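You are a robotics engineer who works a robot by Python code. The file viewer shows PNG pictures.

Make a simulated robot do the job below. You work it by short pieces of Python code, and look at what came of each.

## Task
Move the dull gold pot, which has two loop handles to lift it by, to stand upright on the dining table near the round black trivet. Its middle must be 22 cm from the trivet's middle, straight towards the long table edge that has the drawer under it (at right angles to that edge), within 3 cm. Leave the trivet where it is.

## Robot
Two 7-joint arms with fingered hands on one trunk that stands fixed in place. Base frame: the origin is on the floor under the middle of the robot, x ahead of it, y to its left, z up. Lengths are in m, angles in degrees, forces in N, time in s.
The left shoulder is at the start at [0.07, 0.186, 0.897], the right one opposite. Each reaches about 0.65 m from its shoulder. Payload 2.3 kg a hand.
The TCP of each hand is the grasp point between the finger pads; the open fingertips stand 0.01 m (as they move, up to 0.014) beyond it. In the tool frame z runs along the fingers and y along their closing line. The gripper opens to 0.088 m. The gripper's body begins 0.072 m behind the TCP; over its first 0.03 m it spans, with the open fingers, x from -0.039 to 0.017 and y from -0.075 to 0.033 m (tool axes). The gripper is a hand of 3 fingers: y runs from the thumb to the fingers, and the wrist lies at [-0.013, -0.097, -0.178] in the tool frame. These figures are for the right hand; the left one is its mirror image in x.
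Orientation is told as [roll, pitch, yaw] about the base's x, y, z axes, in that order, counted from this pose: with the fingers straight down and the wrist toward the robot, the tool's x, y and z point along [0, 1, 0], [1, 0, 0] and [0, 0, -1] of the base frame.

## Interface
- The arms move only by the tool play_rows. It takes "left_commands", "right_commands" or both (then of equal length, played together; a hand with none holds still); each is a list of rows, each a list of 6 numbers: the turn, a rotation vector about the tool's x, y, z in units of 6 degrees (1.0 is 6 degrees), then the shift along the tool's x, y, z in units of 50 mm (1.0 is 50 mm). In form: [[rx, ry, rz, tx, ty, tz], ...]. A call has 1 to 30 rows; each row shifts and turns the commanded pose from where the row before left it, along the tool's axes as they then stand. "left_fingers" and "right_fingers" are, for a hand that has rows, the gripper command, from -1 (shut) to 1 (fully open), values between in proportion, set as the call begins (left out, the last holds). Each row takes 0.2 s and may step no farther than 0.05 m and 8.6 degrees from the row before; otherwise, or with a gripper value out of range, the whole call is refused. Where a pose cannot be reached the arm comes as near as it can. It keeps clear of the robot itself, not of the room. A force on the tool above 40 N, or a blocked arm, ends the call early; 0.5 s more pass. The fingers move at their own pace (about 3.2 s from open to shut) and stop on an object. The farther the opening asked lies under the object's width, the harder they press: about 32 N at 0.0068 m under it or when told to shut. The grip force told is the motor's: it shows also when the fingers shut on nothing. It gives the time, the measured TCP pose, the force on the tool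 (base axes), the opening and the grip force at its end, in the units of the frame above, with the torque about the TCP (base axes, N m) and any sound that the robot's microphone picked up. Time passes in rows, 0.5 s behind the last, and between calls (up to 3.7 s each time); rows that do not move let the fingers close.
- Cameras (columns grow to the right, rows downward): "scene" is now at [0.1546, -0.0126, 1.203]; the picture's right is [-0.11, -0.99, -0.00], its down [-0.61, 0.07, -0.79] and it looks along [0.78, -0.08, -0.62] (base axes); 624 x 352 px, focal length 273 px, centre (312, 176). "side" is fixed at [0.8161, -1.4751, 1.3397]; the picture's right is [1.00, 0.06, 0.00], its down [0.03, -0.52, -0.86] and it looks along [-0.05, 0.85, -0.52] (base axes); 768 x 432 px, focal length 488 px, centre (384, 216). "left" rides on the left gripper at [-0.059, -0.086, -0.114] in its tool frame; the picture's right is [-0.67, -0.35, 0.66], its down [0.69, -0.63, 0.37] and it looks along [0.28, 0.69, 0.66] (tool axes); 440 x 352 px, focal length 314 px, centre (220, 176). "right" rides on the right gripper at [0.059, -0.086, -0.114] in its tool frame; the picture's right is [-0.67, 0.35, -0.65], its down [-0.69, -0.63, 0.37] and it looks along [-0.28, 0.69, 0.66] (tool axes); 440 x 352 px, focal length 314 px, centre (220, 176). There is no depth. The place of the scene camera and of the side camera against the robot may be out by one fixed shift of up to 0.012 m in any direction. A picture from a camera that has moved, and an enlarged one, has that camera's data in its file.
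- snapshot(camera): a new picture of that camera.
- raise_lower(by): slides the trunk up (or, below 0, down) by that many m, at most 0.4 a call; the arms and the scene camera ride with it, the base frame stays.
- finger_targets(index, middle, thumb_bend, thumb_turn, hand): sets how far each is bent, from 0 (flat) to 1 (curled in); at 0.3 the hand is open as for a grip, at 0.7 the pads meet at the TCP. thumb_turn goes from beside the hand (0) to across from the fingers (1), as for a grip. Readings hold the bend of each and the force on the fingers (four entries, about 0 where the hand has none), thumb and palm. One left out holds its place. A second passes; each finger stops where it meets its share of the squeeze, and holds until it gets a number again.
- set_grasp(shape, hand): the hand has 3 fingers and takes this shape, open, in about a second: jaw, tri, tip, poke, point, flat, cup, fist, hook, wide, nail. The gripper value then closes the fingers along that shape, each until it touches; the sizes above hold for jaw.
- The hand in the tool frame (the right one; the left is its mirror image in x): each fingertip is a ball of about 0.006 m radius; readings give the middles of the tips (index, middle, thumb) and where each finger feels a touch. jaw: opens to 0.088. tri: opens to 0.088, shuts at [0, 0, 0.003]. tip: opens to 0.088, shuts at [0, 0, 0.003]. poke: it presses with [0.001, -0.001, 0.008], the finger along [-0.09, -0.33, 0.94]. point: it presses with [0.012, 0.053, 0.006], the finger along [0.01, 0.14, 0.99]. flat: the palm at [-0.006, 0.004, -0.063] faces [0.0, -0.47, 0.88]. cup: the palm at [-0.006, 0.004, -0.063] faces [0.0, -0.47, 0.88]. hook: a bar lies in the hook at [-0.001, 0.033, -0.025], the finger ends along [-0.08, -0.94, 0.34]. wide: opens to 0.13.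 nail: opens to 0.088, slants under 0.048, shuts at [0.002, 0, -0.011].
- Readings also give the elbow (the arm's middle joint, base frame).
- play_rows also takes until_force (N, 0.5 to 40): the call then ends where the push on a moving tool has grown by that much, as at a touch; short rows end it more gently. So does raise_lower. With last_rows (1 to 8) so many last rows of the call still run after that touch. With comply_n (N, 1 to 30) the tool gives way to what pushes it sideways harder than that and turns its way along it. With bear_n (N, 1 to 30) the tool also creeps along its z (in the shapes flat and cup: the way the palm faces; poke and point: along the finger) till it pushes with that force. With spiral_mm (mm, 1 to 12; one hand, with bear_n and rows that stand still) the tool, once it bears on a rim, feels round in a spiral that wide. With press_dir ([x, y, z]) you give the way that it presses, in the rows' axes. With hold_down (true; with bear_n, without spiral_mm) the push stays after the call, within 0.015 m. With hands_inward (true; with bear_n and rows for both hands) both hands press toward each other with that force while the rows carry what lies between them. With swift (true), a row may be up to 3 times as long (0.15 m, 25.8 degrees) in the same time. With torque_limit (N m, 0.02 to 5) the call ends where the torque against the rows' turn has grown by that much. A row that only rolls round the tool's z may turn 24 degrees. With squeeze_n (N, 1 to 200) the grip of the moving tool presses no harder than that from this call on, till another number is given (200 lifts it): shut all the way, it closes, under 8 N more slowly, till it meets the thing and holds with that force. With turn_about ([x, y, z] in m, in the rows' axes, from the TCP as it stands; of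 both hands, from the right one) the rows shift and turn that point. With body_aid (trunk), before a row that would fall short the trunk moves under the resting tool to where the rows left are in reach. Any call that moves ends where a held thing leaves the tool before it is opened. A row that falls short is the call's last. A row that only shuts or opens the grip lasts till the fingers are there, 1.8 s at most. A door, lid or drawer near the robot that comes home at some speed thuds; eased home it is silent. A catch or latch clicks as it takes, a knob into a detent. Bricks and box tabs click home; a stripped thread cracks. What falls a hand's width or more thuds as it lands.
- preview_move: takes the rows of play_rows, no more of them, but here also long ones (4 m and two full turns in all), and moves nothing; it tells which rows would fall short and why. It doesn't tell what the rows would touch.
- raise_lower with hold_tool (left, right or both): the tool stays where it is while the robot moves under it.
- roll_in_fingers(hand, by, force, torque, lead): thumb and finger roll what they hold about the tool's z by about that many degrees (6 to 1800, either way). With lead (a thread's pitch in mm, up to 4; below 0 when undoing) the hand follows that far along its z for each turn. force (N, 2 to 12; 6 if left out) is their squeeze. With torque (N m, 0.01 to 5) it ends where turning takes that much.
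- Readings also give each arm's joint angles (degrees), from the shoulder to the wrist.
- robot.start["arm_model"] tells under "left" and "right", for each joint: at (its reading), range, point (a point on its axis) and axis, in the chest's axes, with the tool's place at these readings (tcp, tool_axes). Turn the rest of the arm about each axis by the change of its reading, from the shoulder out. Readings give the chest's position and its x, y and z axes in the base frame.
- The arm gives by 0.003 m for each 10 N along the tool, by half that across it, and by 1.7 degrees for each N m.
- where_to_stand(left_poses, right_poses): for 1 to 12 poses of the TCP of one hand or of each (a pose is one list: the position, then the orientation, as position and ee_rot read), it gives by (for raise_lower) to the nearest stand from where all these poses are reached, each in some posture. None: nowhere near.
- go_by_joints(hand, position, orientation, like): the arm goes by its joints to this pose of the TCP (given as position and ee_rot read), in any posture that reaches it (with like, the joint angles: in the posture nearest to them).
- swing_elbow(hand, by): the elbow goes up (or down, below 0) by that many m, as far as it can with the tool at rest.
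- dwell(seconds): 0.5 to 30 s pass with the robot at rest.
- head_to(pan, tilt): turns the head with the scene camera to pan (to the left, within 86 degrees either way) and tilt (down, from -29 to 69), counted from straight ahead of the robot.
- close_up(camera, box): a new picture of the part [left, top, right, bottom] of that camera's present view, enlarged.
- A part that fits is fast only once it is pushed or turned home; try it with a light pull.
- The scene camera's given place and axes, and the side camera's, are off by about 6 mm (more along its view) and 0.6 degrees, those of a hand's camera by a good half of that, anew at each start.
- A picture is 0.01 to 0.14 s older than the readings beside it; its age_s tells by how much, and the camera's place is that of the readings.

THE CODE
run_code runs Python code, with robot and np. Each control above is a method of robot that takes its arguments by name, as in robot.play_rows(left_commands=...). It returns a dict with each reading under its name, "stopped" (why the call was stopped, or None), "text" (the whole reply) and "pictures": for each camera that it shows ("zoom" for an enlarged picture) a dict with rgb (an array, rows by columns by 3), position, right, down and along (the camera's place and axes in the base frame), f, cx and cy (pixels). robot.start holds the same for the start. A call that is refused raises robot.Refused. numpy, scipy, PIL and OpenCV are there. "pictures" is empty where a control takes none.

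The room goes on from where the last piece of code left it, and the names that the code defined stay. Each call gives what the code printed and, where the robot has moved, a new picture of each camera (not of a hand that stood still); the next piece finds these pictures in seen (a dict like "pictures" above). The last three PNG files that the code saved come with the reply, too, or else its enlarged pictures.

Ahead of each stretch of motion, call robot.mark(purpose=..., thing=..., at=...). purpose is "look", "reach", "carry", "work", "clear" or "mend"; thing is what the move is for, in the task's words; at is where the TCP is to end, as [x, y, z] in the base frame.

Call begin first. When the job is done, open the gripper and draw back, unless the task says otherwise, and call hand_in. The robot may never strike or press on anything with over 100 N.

Request:
begin()

```text
The code runs in /workdir/runs/start0.
t: 0.0
left_position: [0.4259, -0.0143, 1.0238]
left_ee_rot: [0.0, 0.1, 0.1]
left_ft_force: [0.3, -0.1, -0.7]
left_torque: [0.02, 0.01, 0.05]
left_width: 0.0875
left_grip_force: 0.1
left_shape: jaw
left_bend: [0.3, 0.3, 0.3, 0.97]
left_finger forces: [0.0, 0.1, 0.0, 0.0, 0.0, 0.0]
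left_fingertips: [[-0.005, 0.049, 0.0025], [0.0095, 0.0503, 0.0034], [-0.0001, -0.0498, 0.0008]]
left_joint angles: [142.7, -12.0, 80.0, 27.4, 108.7, 97.5, -140.6]
left_elbow: [0.2053, 0.1151, 1.0689]
right_position: [0.323, -0.3264, 0.9536]
right_ee_rot: [0.1, 0.0, 0.0]
right_ft_force: [-0.2, -0.5, -0.7]
right_torque: [0.0, 0.0, 0.01]
right_width: 0.0875
right_grip_force: 0.0
right_shape: jaw
right_bend: [0.3, 0.3, 0.3, 0.97]
right_finger forces: [0.0, 0.0, 0.0, 0.1, 0.0, 0.0]
right_fingertips: [[0.0049, 0.0493, 0.0025], [-0.0082, 0.0494, 0.0029], [0.0001, -0.0494, 0.0009]]
right_joint angles: [160.4, -17.7, -74.2, 100.0, -120.6, 80.9, 104.5]
right_elbow: [0.1507, -0.1379, 1.1054]
trunk travel left (down, up): [-0.455, 0.385]
chest position: [0.0023, -0.0017, 0.897]
chest axes: [[1.0, -0.0002, -0.0038], [0.0002, 1.0, 0.0016], [0.0038, -0.0016, 1.0]]
head pan, tilt: [-6.0, 37.9]
at 0 s; pictures: scene, right, left, side
```

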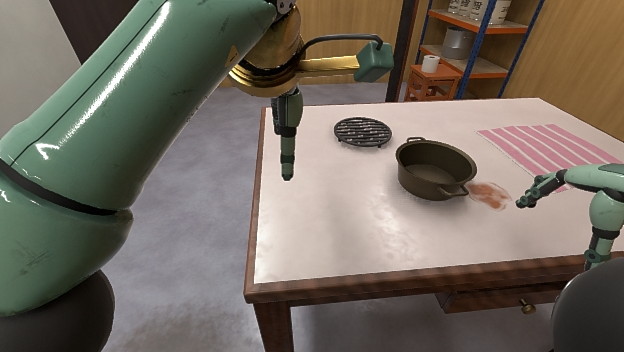

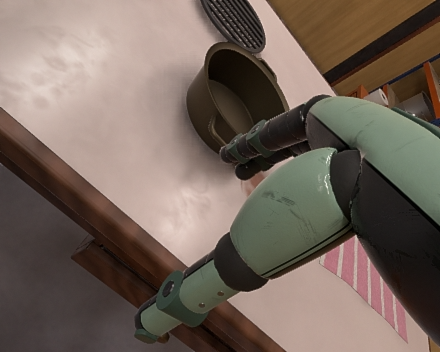

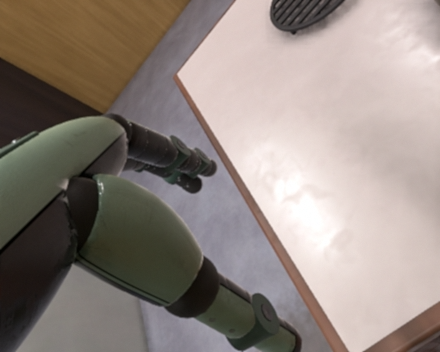

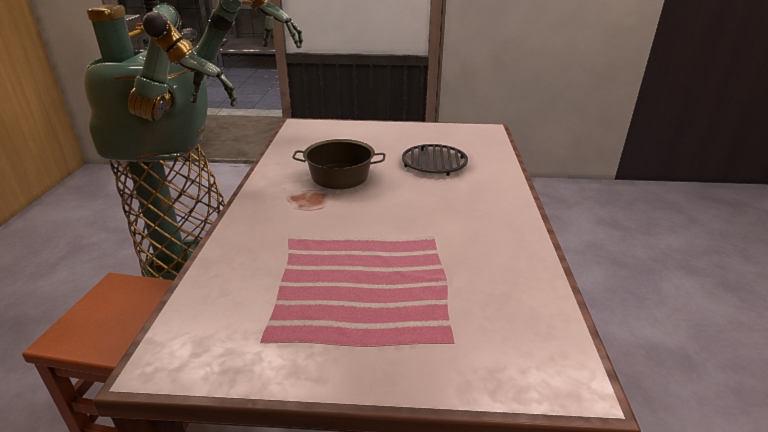

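```python
from PIL import Image
import json
S=robot.start
print({k:(v if k not in('pictures','text') else None) for k,v in S.items()})
for c,p in S['pictures'].items():
    print(c,{k:v for k,v in p.items() if k!='rgb'})
z1=robot.close_up(camera='scene',box=[385,125,489,213])
z2=robot.close_up(camera='side',box=[280,120,400,200])
z3=robot.close_up(camera='scene',box=[320,100,410,160])
for z in (z1,z2,z3):
    p=z['pictures']['zoom'];print(p['rgb'].shape,{k:v for k,v in p.items() if k!='rgb'})
```

```text
{'stopped': None, 'text': None, 't': 0.0, 'left_position': [0.4259, -0.0143, 1.0238], 'left_ee_rot': [0.0, 0.1, 0.1], 'left_ft_force': [0.3, -0.1, -0.7], 'left_torque': [0.02, 0.01, 0.05], 'left_width': 0.0875, 'left_grip_force': 0.1, 'left_shape': 'jaw', 'left_bend': [0.3, 0.3, 0.3, 0.97], 'left_finger forces': [0.0, 0.1, 0.0, 0.0, 0.0, 0.0], 'left_fingertips': [[-0.005, 0.049, 0.0025], [0.0095, 0.0503, 0.0034], [-0.0001, -0.0498, 0.0008]], 'left_joint angles': [142.7, -12.0, 80.0, 27.4, 108.7, 97.5, -140.6], 'left_elbow': [0.2053, 0.1151, 1.0689], 'right_position': [0.323, -0.3264, 0.9536], 'right_ee_rot': [0.1, 0.0, 0.0], 'right_ft_force': [-0.2, -0.5, -0.7], 'right_torque': [0.0, 0.0, 0.01], 'right_width': 0.0875, 'right_grip_force': 0.0, 'right_shape': 'jaw', 'right_bend': [0.3, 0.3, 0.3, 0.97], 'right_finger forces': [0.0, 0.0, 0.0, 0.1, 0.0, 0.0], 'right_fingertips': [[0.0049, 0.0493, 0.0025], [-0.0082, 0.0494, 0.0029], [0.0001, -0.0494, 0.0009]], 'right_joint angles': [160.4, -17.7, -74.2, 100.0, -120.6, 80.9, 104.5], 'right_elbow': [0.1507, -0.1379, 1.1054], 'trunk travel left (down, up)': [-0.455, 0.385], 'chest position': [0.0023, -0.0017, 0.897], 'chest axes': [[1.0, -0.0002, -0.0038], [0.0002, 1.0, 0.0016], [0.0038, -0.0016, 1.0]], 'head pan, tilt': [-6.0,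 37.9], 'pictures': None, 'arm_model': {'left': {'at': [142.72, -12.03, 80.03, 27.43, 108.73, 97.5, -140.61], 'range': [[-66.0, 170.0], [-23.0, 147.0], [-147.0, 147.0], [2.0, 144.0], [-164.0, 164.0], [-115.0, 115.0], [-172.0, 172.0]], 'point': [[0.0665, 0.1337, -0.0002], [0.0665, 0.1874, -0.0003], [0.107, 0.1732, 0.0533], [0.2017, 0.1178, 0.1722], [0.2435, 0.0929, 0.2245], [0.3196, 0.0027, 0.3064], [0.353, 0.0026, 0.2626]], 'axis': [[0.0, -1.0, 0.0016], [-0.798, 0.001, 0.6026], [-0.5894, 0.2072, -0.7809], [0.8077, 0.1685, -0.5649], [-0.5298, 0.6279, -0.5702], [0.5043, 0.7737, 0.3835], [-0.607, 0.0017, 0.7947]], 'slides': [False, False, False, False, False, False, False], 'tcp': [0.4176, -0.0104, 0.1292], 'tool_axes': [[-0.0001, 1.0, -0.0023], [1.0, 0.0001, 0.0065], [0.0065, -0.0023, -1.0]]}, 'right': {'at': [160.37, -17.67, -74.24, 100.04, -120.56, 80.91, 104.53], 'range': [[-66.0, 170.0], [-23.0, 147.0], [-147.0, 147.0], [2.0, 144.0], [-164.0, 164.0], [-115.0, 115.0], [-172.0, 172.0]], 'point': [[0.0665, -0.1308, 0.0002], [0.0665, -0.1845, 0.0003], [0.0883, -0.1636, 0.0619], [0.1471, -0.1358, 0.2101], [0.1755, -0.1972, 0.233], [0.2175, -0.3345, 0.2369], [0.2509, -0.3346, 0.1932]], 'axis': [[0.0, -1.0, 0.0016], [0.9432, -0.0005, -0.3323], [0.3166, 0.3049, 0.8982], [0.8803, 0.2582, -0.398], [0.2927, -0.9558, 0.0272], [0.7691, 0.2522, 0.5872], [0.6072, -0.002, -0.7945]], 'slides': [False, False, False, False, False, False, False], 'tcp': [0.3156, -0.3222, 0.0598], 'tool_axes': [[0.0002, 1.0, -0.0024], [1.0, -0.0002, 0.0068], [0.0068, -0.0024, -1.0]]}}}
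scene {'position': array([ 0.1546, -0.0126,  1.203 ]), 'right': array([-0.1053, -0.9944, -0.0012]), 'down': array([-0.6145,  0.066 , -0.7862]), 'along': array([ 0.7819, -0.082 , -0.618 ]), 'f': 272.8, 'cx': 312.0, 'cy': 176.0, 'age_s': 0.045}
right {'position': array([ 0.2381, -0.2671,  1.0673]), 'right': array([ 0.3498, -0.6701,  0.6547]), 'down': array([-0.6293, -0.6858, -0.3655]), 'along': array([ 0.6939, -0.2843, -0.6616]), 'f': 314.0, 'cx': 220.0, 'cy': 176.0, 'age_s': 0.021}
left {'position': array([ 0.3407, -0.0738,  1.1375]), 'right': array([-0.3498, -0.6692, -0.6556]), 'down': array([-0.6302,  0.6858, -0.3639]), 'along': array([ 0.6932,  0.2858, -0.6617]), 'f': 314.0, 'cx': 220.0, 'cy': 176.0, 'age_s': 0.018}
side {'position': array([ 0.8161, -1.4751,  1.3397]), 'right': array([0.9981, 0.0616, 0.    ]), 'down': array([ 0.0319, -0.5166, -0.8556]), 'along': array([-0.0527,  0.854 , -0.5176]), 'f': 487.6, 'cx': 384.0, 'cy': 216.0, 'age_s': 0.104}
(352, 624, 3) {'position': array([ 0.1546, -0.0126,  1.203 ]), 'right': array([-0.1053, -0.9944, -0.0012]), 'down': array([-0.6145,  0.066 , -0.7862]), 'along': array([ 0.7819, -0.082 , -0.618 ]), 'f': 1091.3, 'cx': -188.0, 'cy': 204.0, 'age_s': 0.045}
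(432, 768, 3) {'position': array([ 0.8161, -1.4751,  1.3397]), 'right': array([0.9981, 0.0616, 0.    ]), 'down': array([ 0.0319, -0.5166, -0.8556]), 'along': array([-0.0527,  0.854 , -0.5176]), 'f': 2633.2, 'cx': 621.6, 'cy': 518.4, 'age_s': 0.104}
(352, 624, 3) {'position': array([ 0.1546, -0.0126,  1.203 ]), 'right': array([-0.1053, -0.9944, -0.0012]), 'down': array([-0.6145,  0.066 , -0.7862]), 'along': array([ 0.7819, -0.082 , -0.618 ]), 'f': 1600.5, 'cx': 1.1, 'cy': 445.9, 'age_s': 0.045}
at 0 s; pictures: 002_zoom.png, 003_zoom.png, 004_zoom.png
```

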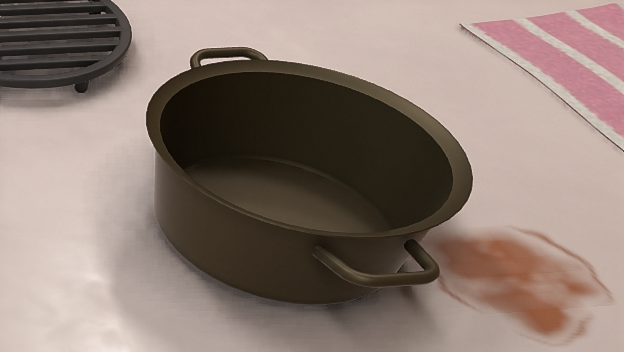

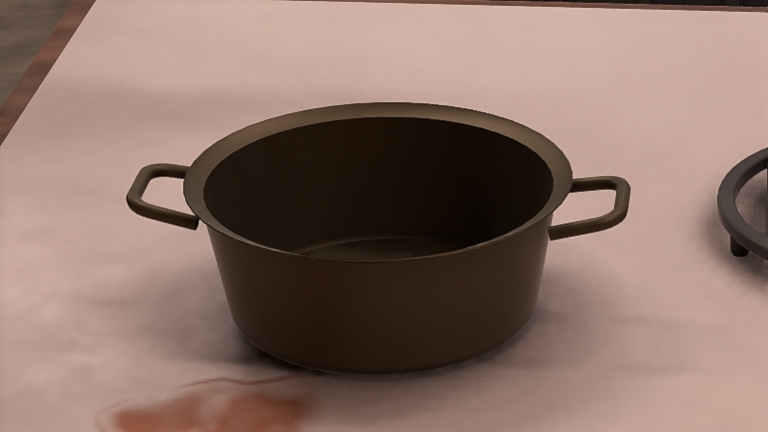

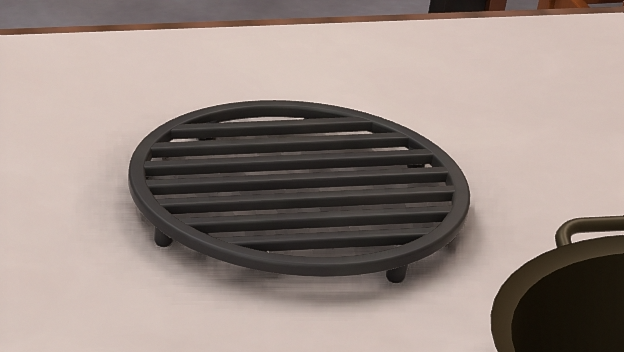

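```python
Z={'pot_scene':z1['pictures']['zoom'],'pot_side':z2['pictures']['zoom'],'tri_scene':z3['pictures']['zoom']}
def cu(name,cam,box):
    Z[name]=robot.close_up(camera=cam,box=box)['pictures']['zoom']
    return Z[name]
def ray(p,u,v):
    d=p['along']+p['right']*(u-p['cx'])/p['f']+p['down']*(v-p['cy'])/p['f']
    return np.array(p['position']),d/np.linalg.norm(d)
def onz(p,u,v,z):
    o,d=ray(p,u,v);return o+d*(z-o[2])/d[2]
def proj(p,X):
    d=np.asarray(X)-p['position'];a=d@p['along']
    return np.stack([p['cx']+p['f']*(d@p['right'])/a,p['cy']+p['f']*(d@p['down'])/a],-1)
def tri(*obs):
    A=np.zeros((3,3));b=np.zeros(3);R=[]
    for p,u,v in obs:
        o,d=ray(p,u,v);M=np.eye(3)-np.outer(d,d);A+=M;b+=M@o;R.append((M,o))
    X=np.linalg.solve(A,b)
    return X,[float(np.linalg.norm(M@(X-o))) for M,o in R]
cu('tri_side','side',[380,115,520,185])
cu('c1_side','side',[240,100,368,172])
cu('c1_scene','scene',[225,255,329,315])
```

```text
at 0 s; pictures: 005_zoom.png, 006_zoom.png, 007_zoom.png
```

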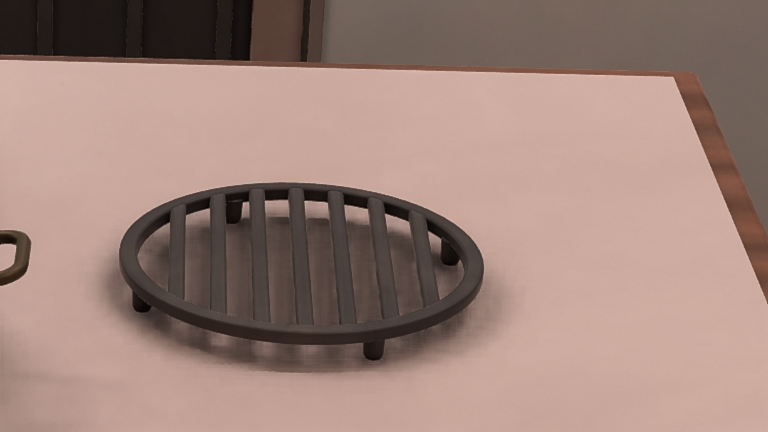

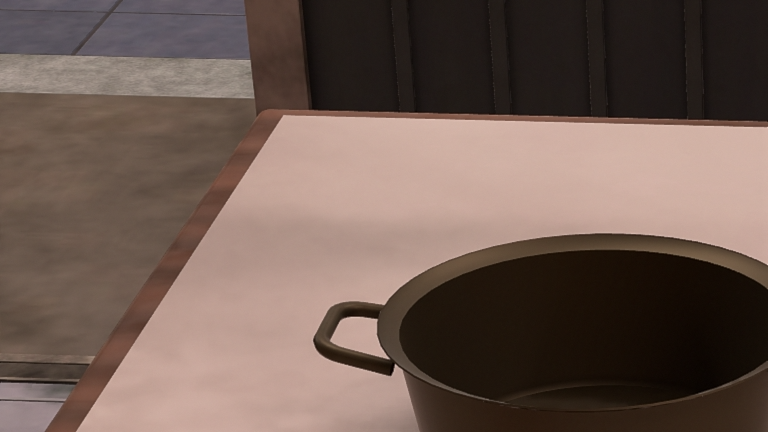

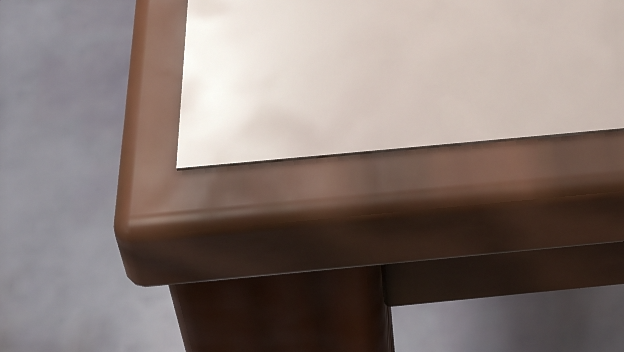

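```python
cu('c2_scene','scene',[230,80,334,140])
cu('c3_scene','scene',[460,80,624,172])
cu('drawer','scene',[400,230,600,340])
```

```text
at 0 s; pictures: 008_zoom.png, 009_zoom.png, 010_zoom.png
```

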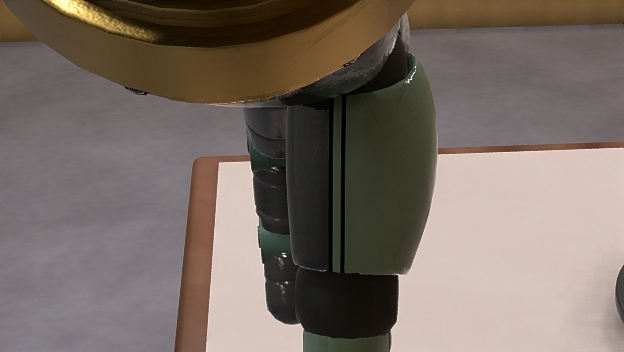

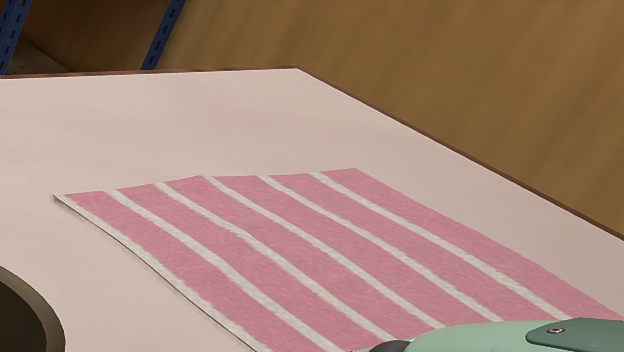

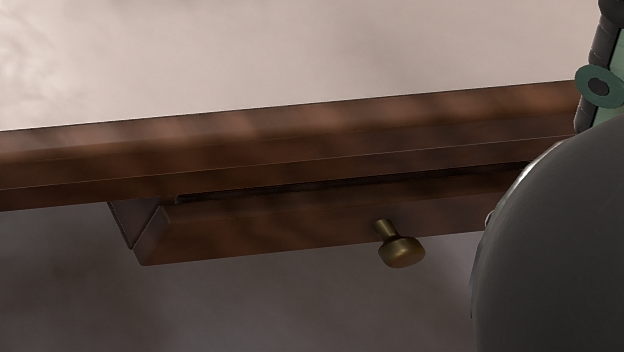

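```python
P=S['pictures']
cu('pot_right','right',[170,30,320,180])
cu('c3_side','side',[560,360,688,432])
cu('c4_side','side',[60,350,188,422])
print(tri((Z['c1_scene'],176.5,168),(Z['c1_side'],283,115)))
print(tri((Z['c2_scene'],219,162),(Z['tri_side'],673,76.5)))
print(tri((Z['c2_scene'],219,162),(Z['tri_side'],673,76.5),(P['left'],177,75)))
print(tri((Z['c3_scene'],297,69),(P['side'],624,418)))
```

```text
(array([0.4042896 , 0.05550758, 0.78012824]), [0.005935806162375661, 0.005935806162375731])
(array([1.10929865, 0.05516055, 0.77768435]), [0.003908223578480514, 0.003908223578480282])
(array([1.10803911, 0.05463028, 0.77472908]), [0.007155755391005821, 0.0006764493598063027, 0.006491580957688931])
(array([ 1.11422805, -1.03378758,  0.76733119]), [0.0015868276325558923, 0.0015868276325561735])
at 0 s; pictures: 011_zoom.png, 012_zoom.png, 013_zoom.png
```

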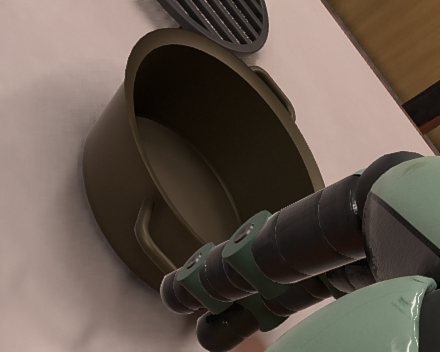

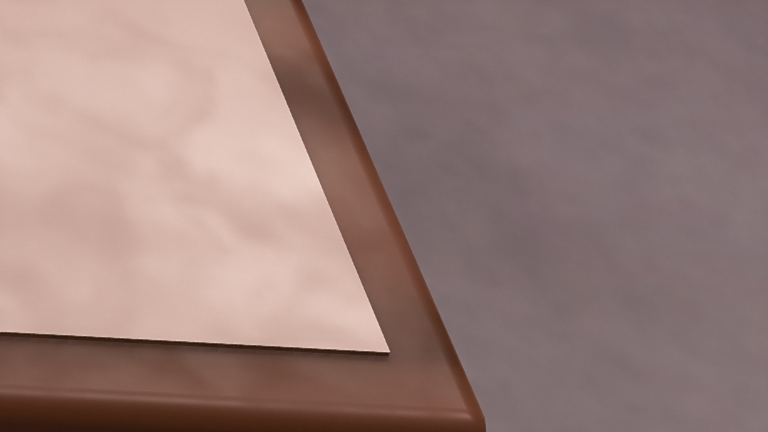

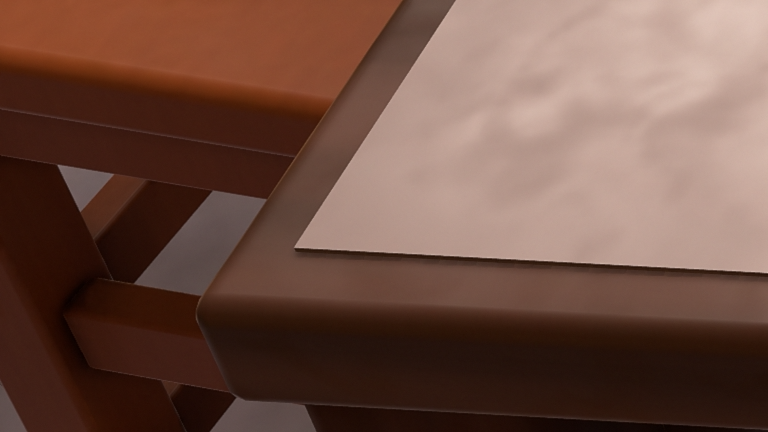

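```python
cu('c2_left','left',[140,45,220,109])
cu('c1_left','left',[300,288,380,352])
cu('tips_side','side',[190,10,350,115])
```

```text
at 0 s; pictures: 014_zoom.png, 015_zoom.png, 016_zoom.png
```

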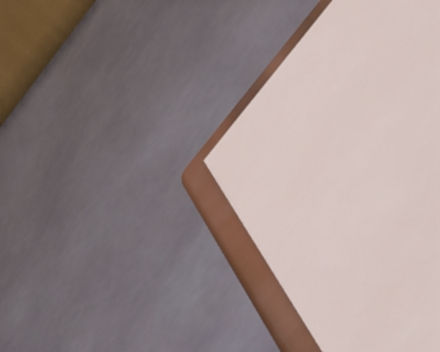

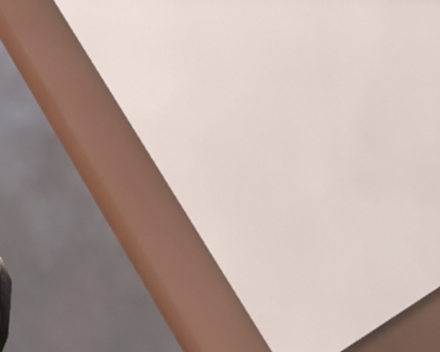

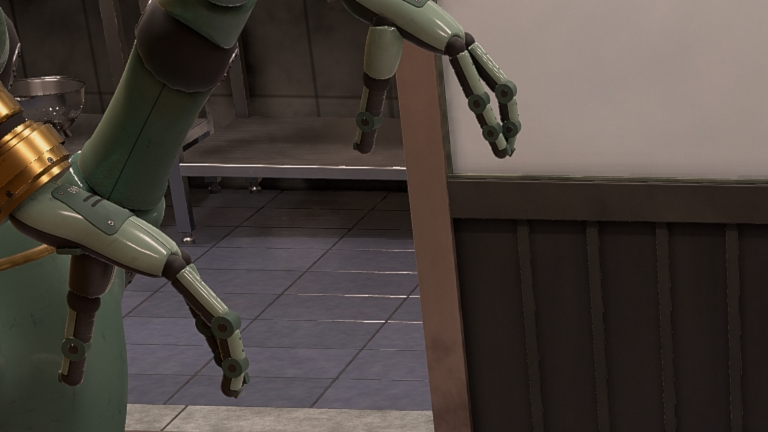

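```python
cu('tipL_scene','scene',[240,130,344,190])
cu('tipR_scene','scene',[490,160,594,220])
cu('tri_left','left',[260,0,350,72])
from scipy.spatial.transform import Rotation as Rot
R0=np.array([[0,1,0],[1,0,0],[0,0,-1.]]).T
def Rof(rpy): return Rot.from_euler('xyz',rpy,degrees=True).as_matrix()@R0
def rpyof(R): return Rot.from_matrix(R@R0.T).as_euler('xyz',degrees=True)
tips={h:np.array(S[h+'_position'])+np.array(S[h+'_fingertips'])@Rof(S[h+'_ee_rot']).T for h in('left','right')}
print(tips)
print(proj(Z['tipL_scene'],tips['left']),proj(Z['tipR_scene'],tips['right']),proj(Z['tips_side'],tips['left']),proj(Z['tips_side'],tips['right']),sep='\n')
```

```text
{'left': array([[ 0.47490421, -0.01921448,  1.02121448],
       [ 0.47617733, -0.00471223,  1.02031222],
       [ 0.37609893, -0.01448692,  1.02308692]]), 'right': array([[ 0.3723    , -0.32149564,  0.95110856],
       [ 0.3724    , -0.33459493,  0.95068569],
       [ 0.2736    , -0.32629843,  0.95270018]])}
[[310.66077569  30.51233921]
 [246.73225175  34.64281417]
 [309.87134373 299.21793733]]
[[259.36803091 293.83054146]
 [313.24551215 290.33509001]
 [716.87766152 696.49085416]]
[[500.08586714 157.47213621]
 [506.23876889 154.29012823]
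 [364.59538137 151.3877564 ]]
[[236.20936475 387.04761594]
 [229.37977389 394.76952159]
 [ 72.51304575 383.78800084]]
at 0 s; pictures: 017_zoom.png, 018_zoom.png, 019_zoom.png
```

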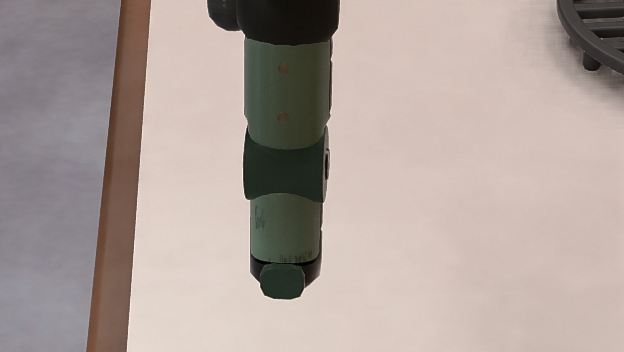

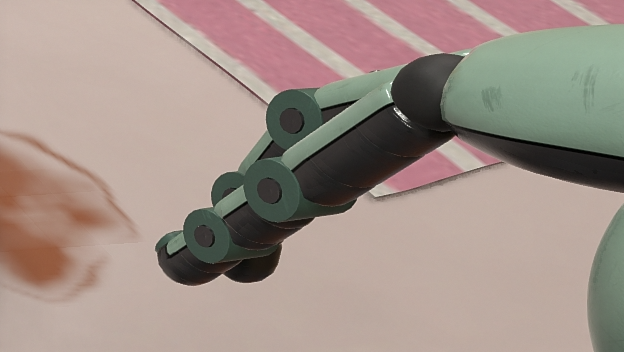

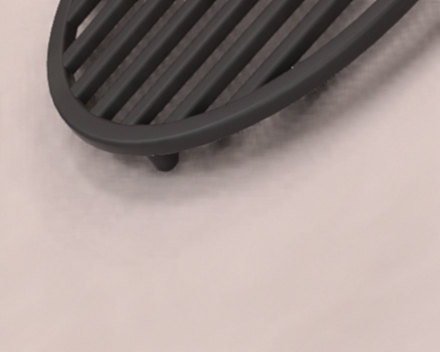

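```python
from scipy.optimize import least_squares
import cv2
camof=lambda n:[c for c in('scene','side','left','right') if c in n][0] if n!='drawer' else 'scene'
for c in P: Z['full_'+c]=P[c]
def corr(p,e):
    R=Rot.from_rotvec(e[3:]).as_matrix()
    q=dict(p);q['position']=p['position']+e[:3]
    for k in('right','down','along'):q[k]=R@p[k]
    return q
names=['h','x1','y1','W','L','tyaw','px','py','pz','pr','pri','pzi','tx','ty','tz','tr','hy','hR','hw','hz','ha','haw','pb','fr','fa']
x0=dict(h=.775,x1=.404,y1=.055,W=.705,L=1.09,tyaw=0,px=.64,py=-.35,pz=.86,pr=.09,pri=.08,pzi=.855,tx=.88,ty=-.23,tz=.795,tr=.09,hy=0,hR=.12,hw=.025,hz=.85,ha=.08,haw=.03,pb=.08,fr=.085,fa=0.5)
cams=['scene','side','left','right']
def circ(cx,cy,z,r,n=720):
    a=np.linspace(0,2*np.pi,n);return np.c_[cx+r*np.cos(a),cy+r*np.sin(a),np.full(n,z)]
def dcurve(p,C,pts):
    uv=proj(p,C);pts=np.array(pts,float)
    a=uv[:-1];b=uv[1:];ab=b-a
    t=np.clip(((pts[:,None]-a)*ab).sum(-1)/((ab**2).sum(-1)+1e-12),0,1)
    dv=pts[:,None]-(a+t[...,None]*ab);d=np.linalg.norm(dv,axis=-1);i=d.argmin(1);k=np.arange(len(pts))
    s=np.sign(ab[i,0]*dv[k,i,1]-ab[i,1]*dv[k,i,0])
    return d[k,i]*s
def handle(m,s):
    u=np.array([np.cos(m['hy']),np.sin(m['hy']),0])*s;v=np.array([-np.sin(m['hy']),np.cos(m['hy']),0]);c=np.array([m['px'],m['py'],m['hz']])
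    return np.array([c+u*m['ha']+v*m['haw'],c+u*m['hR']+v*m['hw'],c+u*m['hR']-v*m['hw'],c+u*m['ha']-v*m['haw']])
def corners(m):
    u=np.array([np.cos(m['tyaw']),np.sin(m['tyaw']),0]);v=np.array([-u[1],u[0],0]);c1=np.array([m['x1'],m['y1'],m['h']])
    return c1,c1+u*m['W'],c1+u*m['W']-v*m['L'],c1-v*m['L']
def res(x,verbose=False):
    m=dict(zip(names,x));E={c:x[len(names)+6*i:len(names)+6*i+6] for i,c in enumerate(cams)}
    C=lambda n:corr(Z[n],E[camof(n)])
    r=[]
    def pt(n,X,uv,s):
        e=(proj(C(n),X)-uv);r.append(e/s)
        if verbose:print(n,uv,e.round(1))
    def cv(n,X,pts,s):
        e=dcurve(C(n),X,pts);r.append(e/s)
        if verbose:print(n,e.round(1))
    c1,c2,c3,c4=corners(m)
    pt('c1_scene',c1,(176.5,168),1.5);pt('c1_side',c1,(283,115),1.5)
    pt('c2_scene',c2,(219,162),1.5);pt('tri_side',c2,(673,76.5),1.5);pt('c2_left',c2,(204,160),1.5)
    pt('c3_scene',c3,(297,69),1.5);pt('c3_side',c3,(389,352),1.5);pt('c4_side',c4,(294.5,248),1.5)
    cv('c1_left',np.array([c1,c2]),[(55,0),(271,351)],2);cv('c1_left',np.array([c1,c1+(c4-c1)*.2]),[(341,351),(439,287)],2)
    cv('drawer',np.array([c1,c4]),[(0,131),(573,80)],1.5)
    cv('full_right',np.array([c1+(c4-c1)*.1,c1+(c4-c1)*.6]),[(0,107),(285,351)],1.5)
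    pt('tipL_scene',tips['left'][2],(285,262),8);pt('tipR_scene',tips['right'][0],(190,258),6);pt('tipR_scene',tips['right'][1],(250,256),6)
    for X,uv in zip(np.r_[tips['left'],tips['right']],[(499,150),(507,147),(365,145),(237,380),(231,388),(73,377)]):pt('tips_side',X,uv,3)
    pt('pot_right',tips['right'][0],(183,291),5);pt('pot_right',tips['right'][1],(217,330),5)
    rim=circ(m['px'],m['py'],m['pz'],m['pr'])
    cv('pot_scene',rim,[(146,120),(160,87),(200,67),(250,60),(300,63),(350,76),(400,97),(440,124),(465,155),(473,183),(460,210),(420,229),(350,237),(300,229),(250,213),(200,186),(165,157)],2)
    cv('pot_side',rim,[(183,188),(200,155),(240,128),(300,110),(385,101),(460,107),(520,124),(560,150),(573,178),(560,205),(520,232),(460,253),(370,263),(300,255),(240,239),(200,217)],2)
    cv('pot_right',rim,[(125,80),(135,45),(165,28),(200,34),(250,67),(295,122),(322,180),(135,150),(160,215)],2)
    rin=circ(m['px'],m['py'],m['pzi'],m['pri'])
    cv('pot_side',rin,[(203,190),(240,148),(300,125),(385,116),(460,122),(520,142),(554,180)],2)
    cv('pot_scene',rin,[(160,122),(185,86),(250,72),(330,83),(400,112),(453,180)],2)
    for s,n,pts in[(-1,'pot_scene',[(322,254),(345,271),(380,280),(415,278),(425,260),(413,247)]),(-1,'pot_side',[(180,171),(162,170),(139,186),(150,211),(190,221)]),(1,'pot_scene',[(195,63),(210,53),(238,51),(260,57)]),(1,'pot_side',[(580,184),(605,182),(623,198),(595,224),(555,232)]),(-1,'pot_right',[(146,205),(141,228),(155,254)]),(1,'pot_right',[(272,85),(285,103)])]:
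        cv(n,handle(m,s),pts,2)
    pt('pot_scene',handle(m,-1)[0],(318,252),4);pt('pot_side',handle(m,-1)[3],(196,222),4);pt('pot_side',handle(m,1)[3],(549,233),4)
    bot=circ(m['px'],m['py'],m['h']+.003,m['pb'])
    cv('pot_side',bot,[(260,349),(320,370),(380,374),(450,365),(510,340)],4);cv('pot_scene',bot,[(170,245),(220,282),(280,301),(320,304)],4)
    T=circ(m['tx'],m['ty'],m['tz'],m['tr'])
    cv('tri_scene',T,[(136,178),(160,132),(210,112),(280,106),(350,114),(420,140),(461,195),(430,244),(380,262),(320,267),(250,258),(190,237),(150,207)],3)
    cv('tri_side',T,[(128,258),(160,214),(220,194),(290,189),(360,197),(430,219),(476,268),(440,312),(380,331),(320,336),(240,330),(170,306)],3)
    cv('tri_left',T,[(60,20),(56,70),(78,120),(140,140),(220,124),(300,85),(380,25)],4)
    F=[np.array([m['tx']+m['fr']*np.cos(m['fa']+k*np.pi/2),m['ty']+m['fr']*np.sin(m['fa']+k*np.pi/2),m['h']+.002]) for k in range(4)]
    pt('tri_side',F[0],(450,259),4);pt('tri_side',F[1],(234,217),4);pt('tri_side',F[2],(142,305),4);pt('tri_side',F[3],(373,353),4)
    pt('tri_scene',F[1],(163,240),4) if False else None
    pt('tri_scene',F[2],(396,276),4)
    for c in cams:
        sp,sr=(0.008,0.6) if c in('scene','side') else(0.003,0.35)
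        r.append(E[c][:3]/sp);r.append(E[c][3:]/np.radians(sr))
    return np.concatenate(r)
sol=least_squares(res,np.r_[[x0[n] for n in names],np.zeros(24)],loss='soft_l1',x_scale=0.01)
M=dict(zip(names,sol.x));E={c:sol.x[len(names)+6*i:len(names)+6*i+6] for i,c in enumerate(cams)}
res(sol.x,True)
sd=np.sqrt(np.diag(np.linalg.inv(sol.jac.T@sol.jac)))
for n,s in zip(names,sd):print(n,round(M[n],4),round(s,4))
for c in cams:print(c,E[c][:3].round(4),np.degrees(E[c][3:]).round(2))
def overlay(p,curves,fn,sc=1.5):
    im=cv2.resize(np.ascontiguousarray(p['rgb']),None,fx=sc,fy=sc,interpolation=cv2.INTER_CUBIC)
    for X in curves:
        cv2.polylines(im,[np.round(proj(p,X)*sc*16).astype(np.int32)],False,(0,255,255),1,cv2.LINE_AA,4)
    Image.fromarray(im).save(fn)
def potcurves(m):return [circ(m['px'],m['py'],m['pz'],m['pr']),circ(m['px'],m['py'],m['pzi'],m['pri']),circ(m['px'],m['py'],m['h']+.003,m['pb']),handle(m,1),handle(m,-1),circ(m['tx'],m['ty'],m['tz'],m['tr'])]
for n in('pot_scene','pot_side','pot_right'):overlay(corr(Z[n],E[camof(n)]),potcurves(M),'o_'+n+'.png')
```

```text
c1_scene (176.5, 168) [-0.1 -0.1]
c1_side (283, 115) [-0.5  0. ]
c2_scene (219, 162) [ 0.  -0.1]
tri_side (673, 76.5) [-0. -0.]
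c2_left (204, 160) [-0.2 -0.2]
c3_scene (297, 69) [-0.5 -0.4]
c3_side (389, 352) [-0.2  0.1]
c4_side (294.5, 248) [-0.   0.1]
c1_left [ 0.8 -0.7]
c1_left [-0.   0.1]
drawer [0.1 0.3]
full_right [-0.2 -0.1]
tipL_scene (285, 262) [ 3.7 -9.4]
tipR_scene (190, 258) [2.3 2.1]
tipR_scene (250, 256) [-5.5  1.3]
tips_side (499, 150) [1.5 0.6]
tips_side (507, 147) [-0.4  0.4]
tips_side (365, 145) [-0.7 -1. ]
tips_side (237, 380) [-0.   0.2]
tips_side (231, 388) [-0.8 -0.1]
tips_side (73, 377) [-0.7 -0.6]
pot_right (183, 291) [-0.1  2.6]
pot_right (217, 330) [-1.2 -0. ]
pot_scene [ 0.1 -0.5 -1.3 -0.8  0.1 -0.9 -0.9 -0.7 -0.9  1.1  1.4 -1.1  0.4 -0.8
 -1.7 -3.1 -2. ]
pot_side [ 0.8  0.1  1.8  1.5  1.5  0.7 -0.2 -0.7  0.8  0.5  0.2  1.8  2.  -1.4
 -2.1 -1. ]
pot_right [ 0.1 -0.1 -0.5  0.   0.5  0.  -1.5  4.4 13.7]
pot_side [ 0.3  0.1  1.2  0.3  0.4 -0.2  0.2]
pot_scene [-0.5  0.1 -0.8 -1.5 -0.7  0.2]
pot_scene [ 1.7 -0.6 -2.4 -2.2 -1.  -7.5]
pot_side [-1.7  0.8  2.3  0.7  4.2]
pot_scene [-1.3 -2.  -2.8 -1.2]
pot_side [ 4.1 -1.6  0.4  0.8 -3.7]
pot_right [ 0.1 -0.7 -2.4]
pot_right [-2.4 -1.4]
pot_scene (318, 252) [-3.8 -7. ]
pot_side (196, 222) [-2.8 -4.7]
pot_side (549, 233) [ 0.8 -4.3]
pot_side [ 0.2  0.2 -0.4 -0.6 -0.3]
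pot_scene [ 0.9  0.5 -0.1 -0.3]
tri_scene [-0.5  1.3  0.8  0.   0.7  1.4 -2.3  0.   0.9  0.9  0.3  0.3 -0.3]
tri_side [-1.8 -0.2  0.8  0.5 -0.7 -0.7 -1.1 -0.9  0.1  0.3  1.8  0.6]
tri_left [ 4.2  1.3 -1.1 -2.5 -1.2  1.2  3.1]
tri_side (450, 259) [0.8 0.6]
tri_side (234, 217) [-1.1  0.6]
tri_side (142, 305) [0.2 0.6]
tri_side (373, 353) [-0.3  0.8]
tri_scene (396, 276) [-0.7 -0.9]
h 0.7714 0.0012
x1 0.3998 0.0012
y1 0.0547 0.0017
W 0.7084 0.003
L 1.0944 0.0044
tyaw -0.001 0.0033
px 0.6329 0.0016
py -0.3573 0.0013
pz 0.8399 0.001
pr 0.0895 0.0005
pri 0.081 0.0006
pzi 0.8361 0.0011
tx 0.8781 0.0024
ty -0.253 0.002
tz 0.7863 0.0012
tr 0.0865 0.0006
hy -0.008 0.0073
hR 0.113 0.0009
hw 0.02 0.0012
hz 0.8298 0.001
ha 0.0819 0.0015
haw 0.0289 0.0014
pb 0.0715 0.0013
fr 0.084 0.0012
fa 0.3939 0.0145
scene [-0.0135 -0.0025  0.0015] [-0.45  0.29  0.17]
side [-0.0081  0.0013 -0.0006] [-0.12 -0.26 -0.22]
left [ 0.0011  0.0004 -0.0003] [ 0.13 -0.11  0.09]
right [-0.0023 -0.006  -0.0013] [-0.06  0.41 -0.3 ]
at 0 s; pictures: o_pot_scene.png, o_pot_side.png, o_pot_right.png
```

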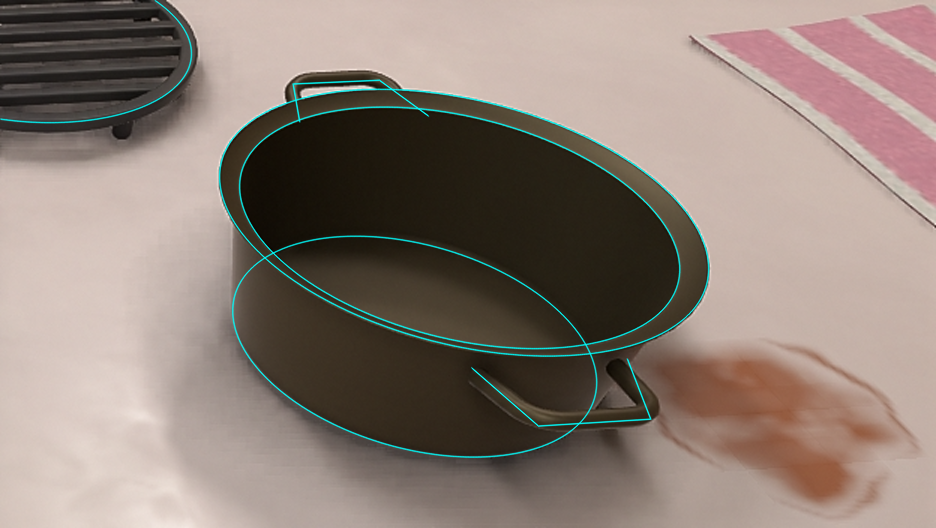

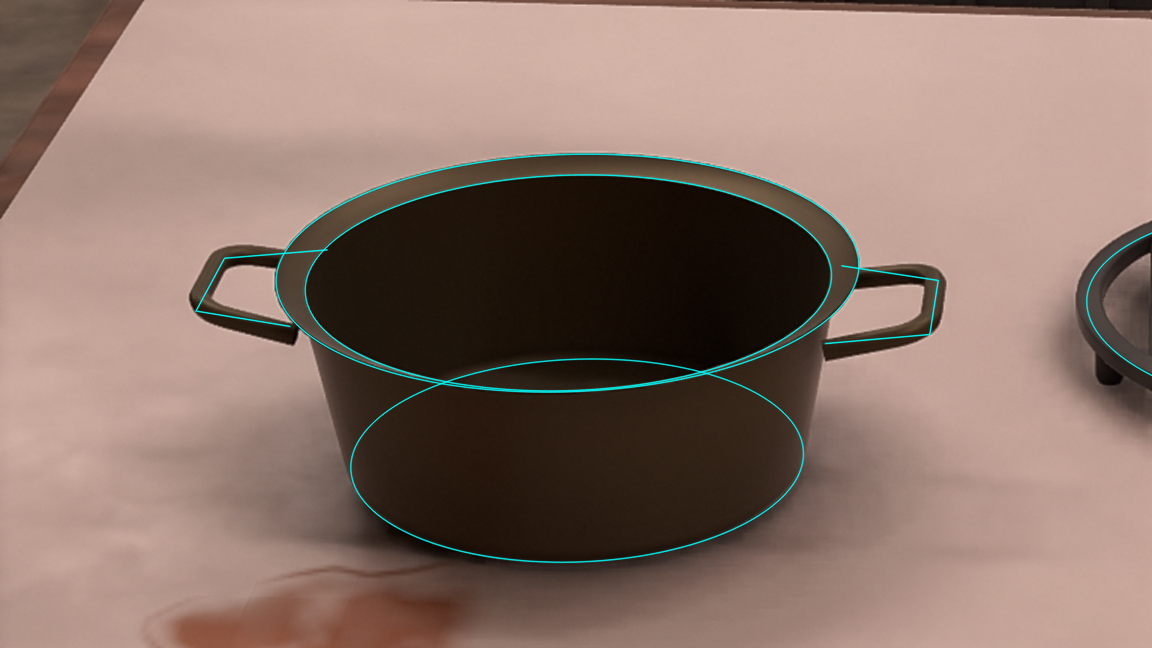

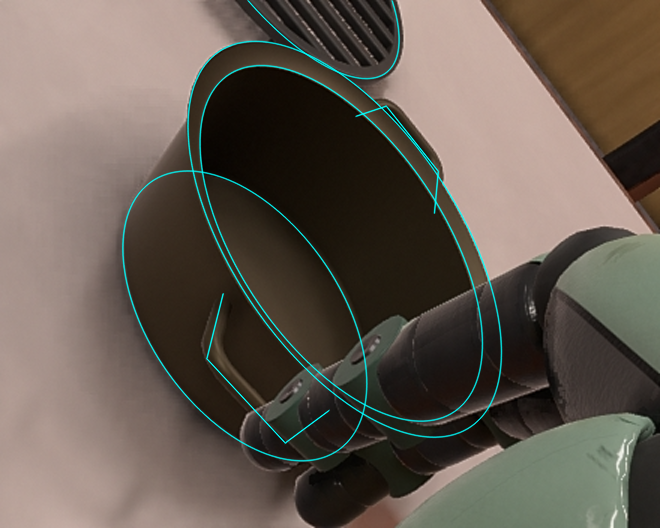

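```python
for kw in [dict(left_poses=[[0.52,-0.356,0.831,0,-60,-50]]),dict(right_poses=[[0.746,-0.358,0.831,0,-60,-15]]),
           dict(right_poses=[[0.52,-0.356,0.80,0,-25,0],[0.545,-0.253,0.84,0,-25,0]])]:
    print(kw,robot.where_to_stand(**kw)['text'])
cu('handR_side','side',[170,45,298,117])
cu('nh_scene','scene',[425,175,485,209])
cu('nh_side','side',[280,142,330,170])
for n in('handR_side','nh_scene','nh_side'):print(Z[n]['f'],Z[n]['cx'],Z[n]['cy'])
```

```text
{'left_poses': [[0.52, -0.356, 0.831, 0, -60, -50]]} by: None
{'right_poses': [[0.746, -0.358, 0.831, 0, -60, -15]]} by: None
{'right_poses': [[0.52, -0.356, 0.8, 0, -25, 0], [0.545, -0.253, 0.84, 0, -25, 0]]} by: 0.0
2925.8 1284.0 1026.0
2824.4 -1168.5 10.4
7490.1 1597.4 1137.6
at 0 s; pictures: scene, side, 023_zoom.png, 024_zoom.png, 025_zoom.png
```

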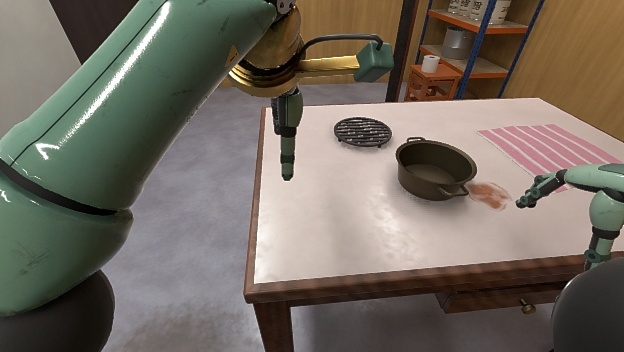

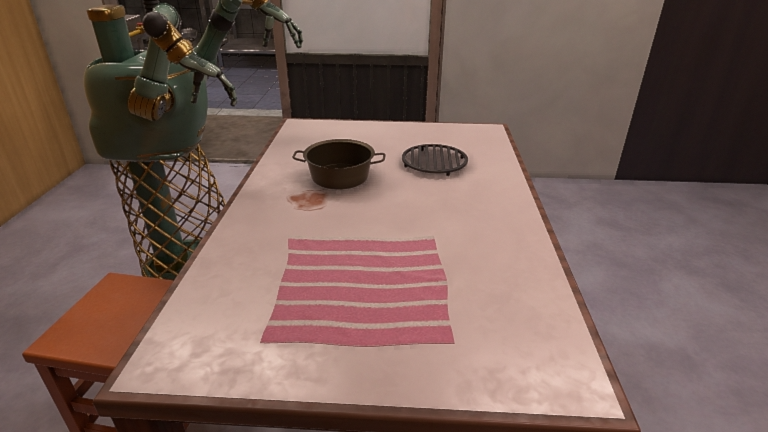

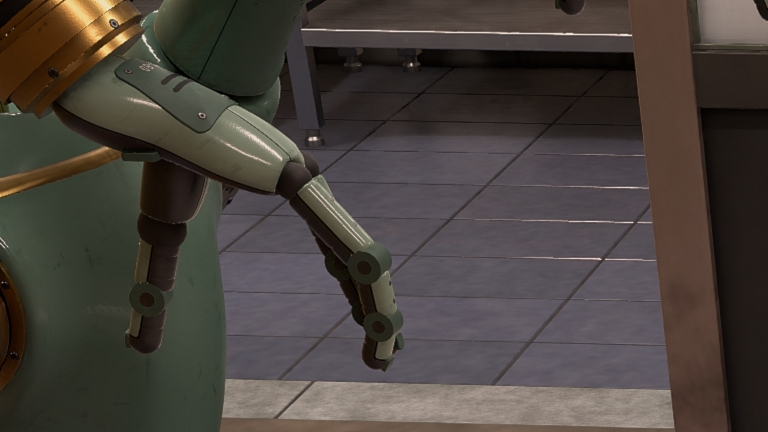

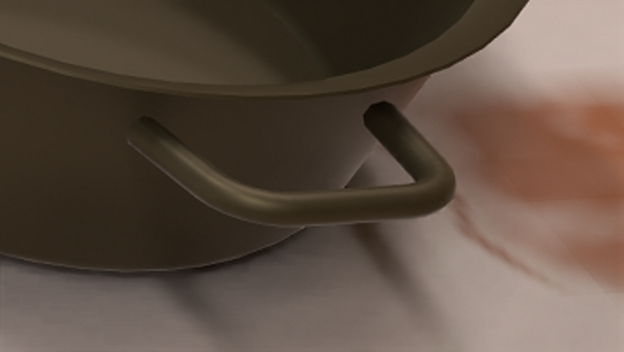

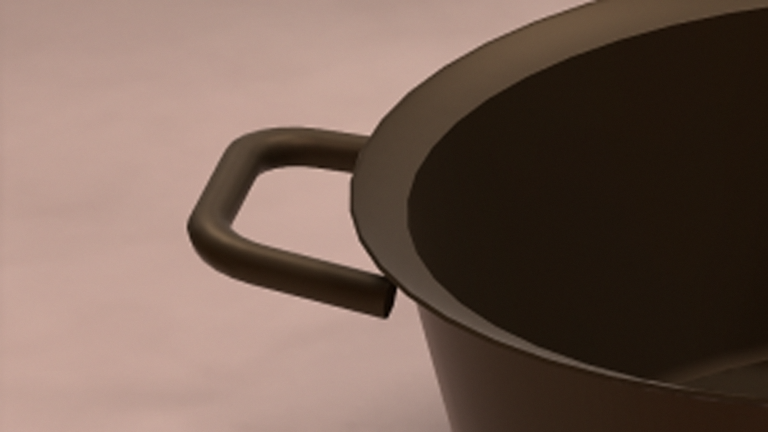

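```python
np.set_printoptions(precision=4,suppress=True,linewidth=150)
C=lambda n:corr(Z[n],E[camof(n)])
print('right leg root',tri((C('nh_scene'),378,114),(C('nh_side'),390,298)))
def hcurve(q):
    xa,za,wa,xb,zb,wb,rc,yaw,yc=q
    pts=np.array([[xa,wa,za],[xb,wb,zb],[xb,-wb,zb],[xa,-wa,za]]);out=[pts[0]]
    for i in(1,2):
        a=pts[i]+(pts[i-1]-pts[i])/np.linalg.norm(pts[i-1]-pts[i])*rc;b=pts[i]+(pts[i+1]-pts[i])/np.linalg.norm(pts[i+1]-pts[i])*rc
        for t in np.linspace(0,1,10):out.append((1-t)**2*a+2*t*(1-t)*pts[i]+t*t*b)
    out.append(pts[3]);out=np.array(out)
    return Rot.from_euler('z',yaw).apply(out)+[M['px'],M['py']+yc,0]
def hres(q):
    H=hcurve(q)
    return np.r_[dcurve(C('nh_scene'),H,[(175,162),(215,193),(250,205),(290,209),(350,206),(410,201),(437,187),(425,165),(400,138)]),
      dcurve(C('nh_side'),H,[(345,152),(300,145),(262,148),(235,175),(210,225),(235,258),(290,275),(350,289)])/1.5,
      proj(C('nh_scene'),H[0])-(141,131),proj(C('nh_scene'),H[-1])-(378,114),(proj(C('nh_side'),H[-1])-(390,298))/1.5,q[-1]*1000]
hs=least_squares(hres,[-.081,.827,.029,-.113,.831,.022,.01,0,0],x_scale=.01);print(hs.x,hs.fun.round(1));H=hcurve(hs.x);print(H[[0,1,10,11,20,21]])
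overlay(C('nh_scene'),[H]+potcurves(M)[:3],'a.png');overlay(C('nh_side'),[H]+potcurves(M)[:3],'b.png')
pR=np.array(S['right_position']);RR=Rof(S['right_ee_rot'])
def ontoolx(p,u,v,x,pos=pR,R=RR):
    o,d=ray(p,u,v);o=R.T@(o-pos);d=R.T@d;return o+d*(x-o[0])/d[0]
for nm,uv,x in[('mMCP',(294,181),-.014),('mPIP',(364,268),-.02),('mDIP',(378,327),-.017),('mtip',(377,357),-.0082),('tIP',(146,299),-.008),('tMCP',(162,228),0),('tbase',(175,160),0),('ttip',(146,338),0),('iMCP',(306,164),.01)]:
    print(nm,ontoolx(C('handR_side'),*uv,x))
for nm,uv,x in[('iMCP',(428,92),.009),('iPIP',(270,190),.017),('iDIP',(204,236),.014),('mPIP',(292,120),-.002),('mDIP',(229,196),-.002)]:
    print(nm,ontoolx(C('tipR_scene'),*uv,x))
for n,px in(('nh_scene',33),('nh_side',39)):
    p=C(n);print(n,px*((H[10]-p['position'])@p['along'])/p['f'])
cu('f_right','right',[110,70,440,352])
Image.fromarray(Z['f_right']['rgb']).resize((880,704)).save('c.png')
```

```text
right leg root (array([ 0.5518, -0.3829,  0.8256]), [5.778658748443594e-06, 5.7786587482611395e-06])
[-0.0815  0.8255  0.0258 -0.1132  0.8313  0.023   0.0125  0.0015  0.0006] [ 1.1  0.8 -0.7 -0.3  0.5  0.  -0.3 -1.   0.2 -0.5  0.5  1.2 -0.1 -0.2 -0.5  0.2  0.3 -1.3 -0.3 -0.9  1.1 -0.8 -0.3  0.6]
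[[ 0.5514 -0.331   0.8255]
 [ 0.532  -0.3327  0.829 ]
 [ 0.5197 -0.3464  0.8313]
 [ 0.5197 -0.3674  0.8313]
 [ 0.532  -0.381   0.829 ]
 [ 0.5515 -0.3826  0.8255]]
mMCP [-0.014   0.0301 -0.0693]
mPIP [-0.02    0.0549 -0.037 ]
mDIP [-0.017   0.0556 -0.0121]
mtip [-0.0082  0.0498  0.0034]
tIP [-0.008  -0.042  -0.0186]
tMCP [ 0.     -0.0332 -0.0454]
tbase [ 0.     -0.0225 -0.0728]
ttip [ 0.     -0.0491  0.0004]
iMCP [ 0.01    0.0266 -0.0695]
iMCP [ 0.009   0.0265 -0.0644]
iPIP [ 0.017   0.0349 -0.0327]
iDIP [ 0.014   0.0433 -0.0114]
mPIP [-0.002   0.0536 -0.0346]
mDIP [-0.002   0.0558 -0.0106]
nh_scene 0.006483216604249003
nh_side 0.006452592684487448
at 0 s; pictures: a.png, b.png, c.png
```

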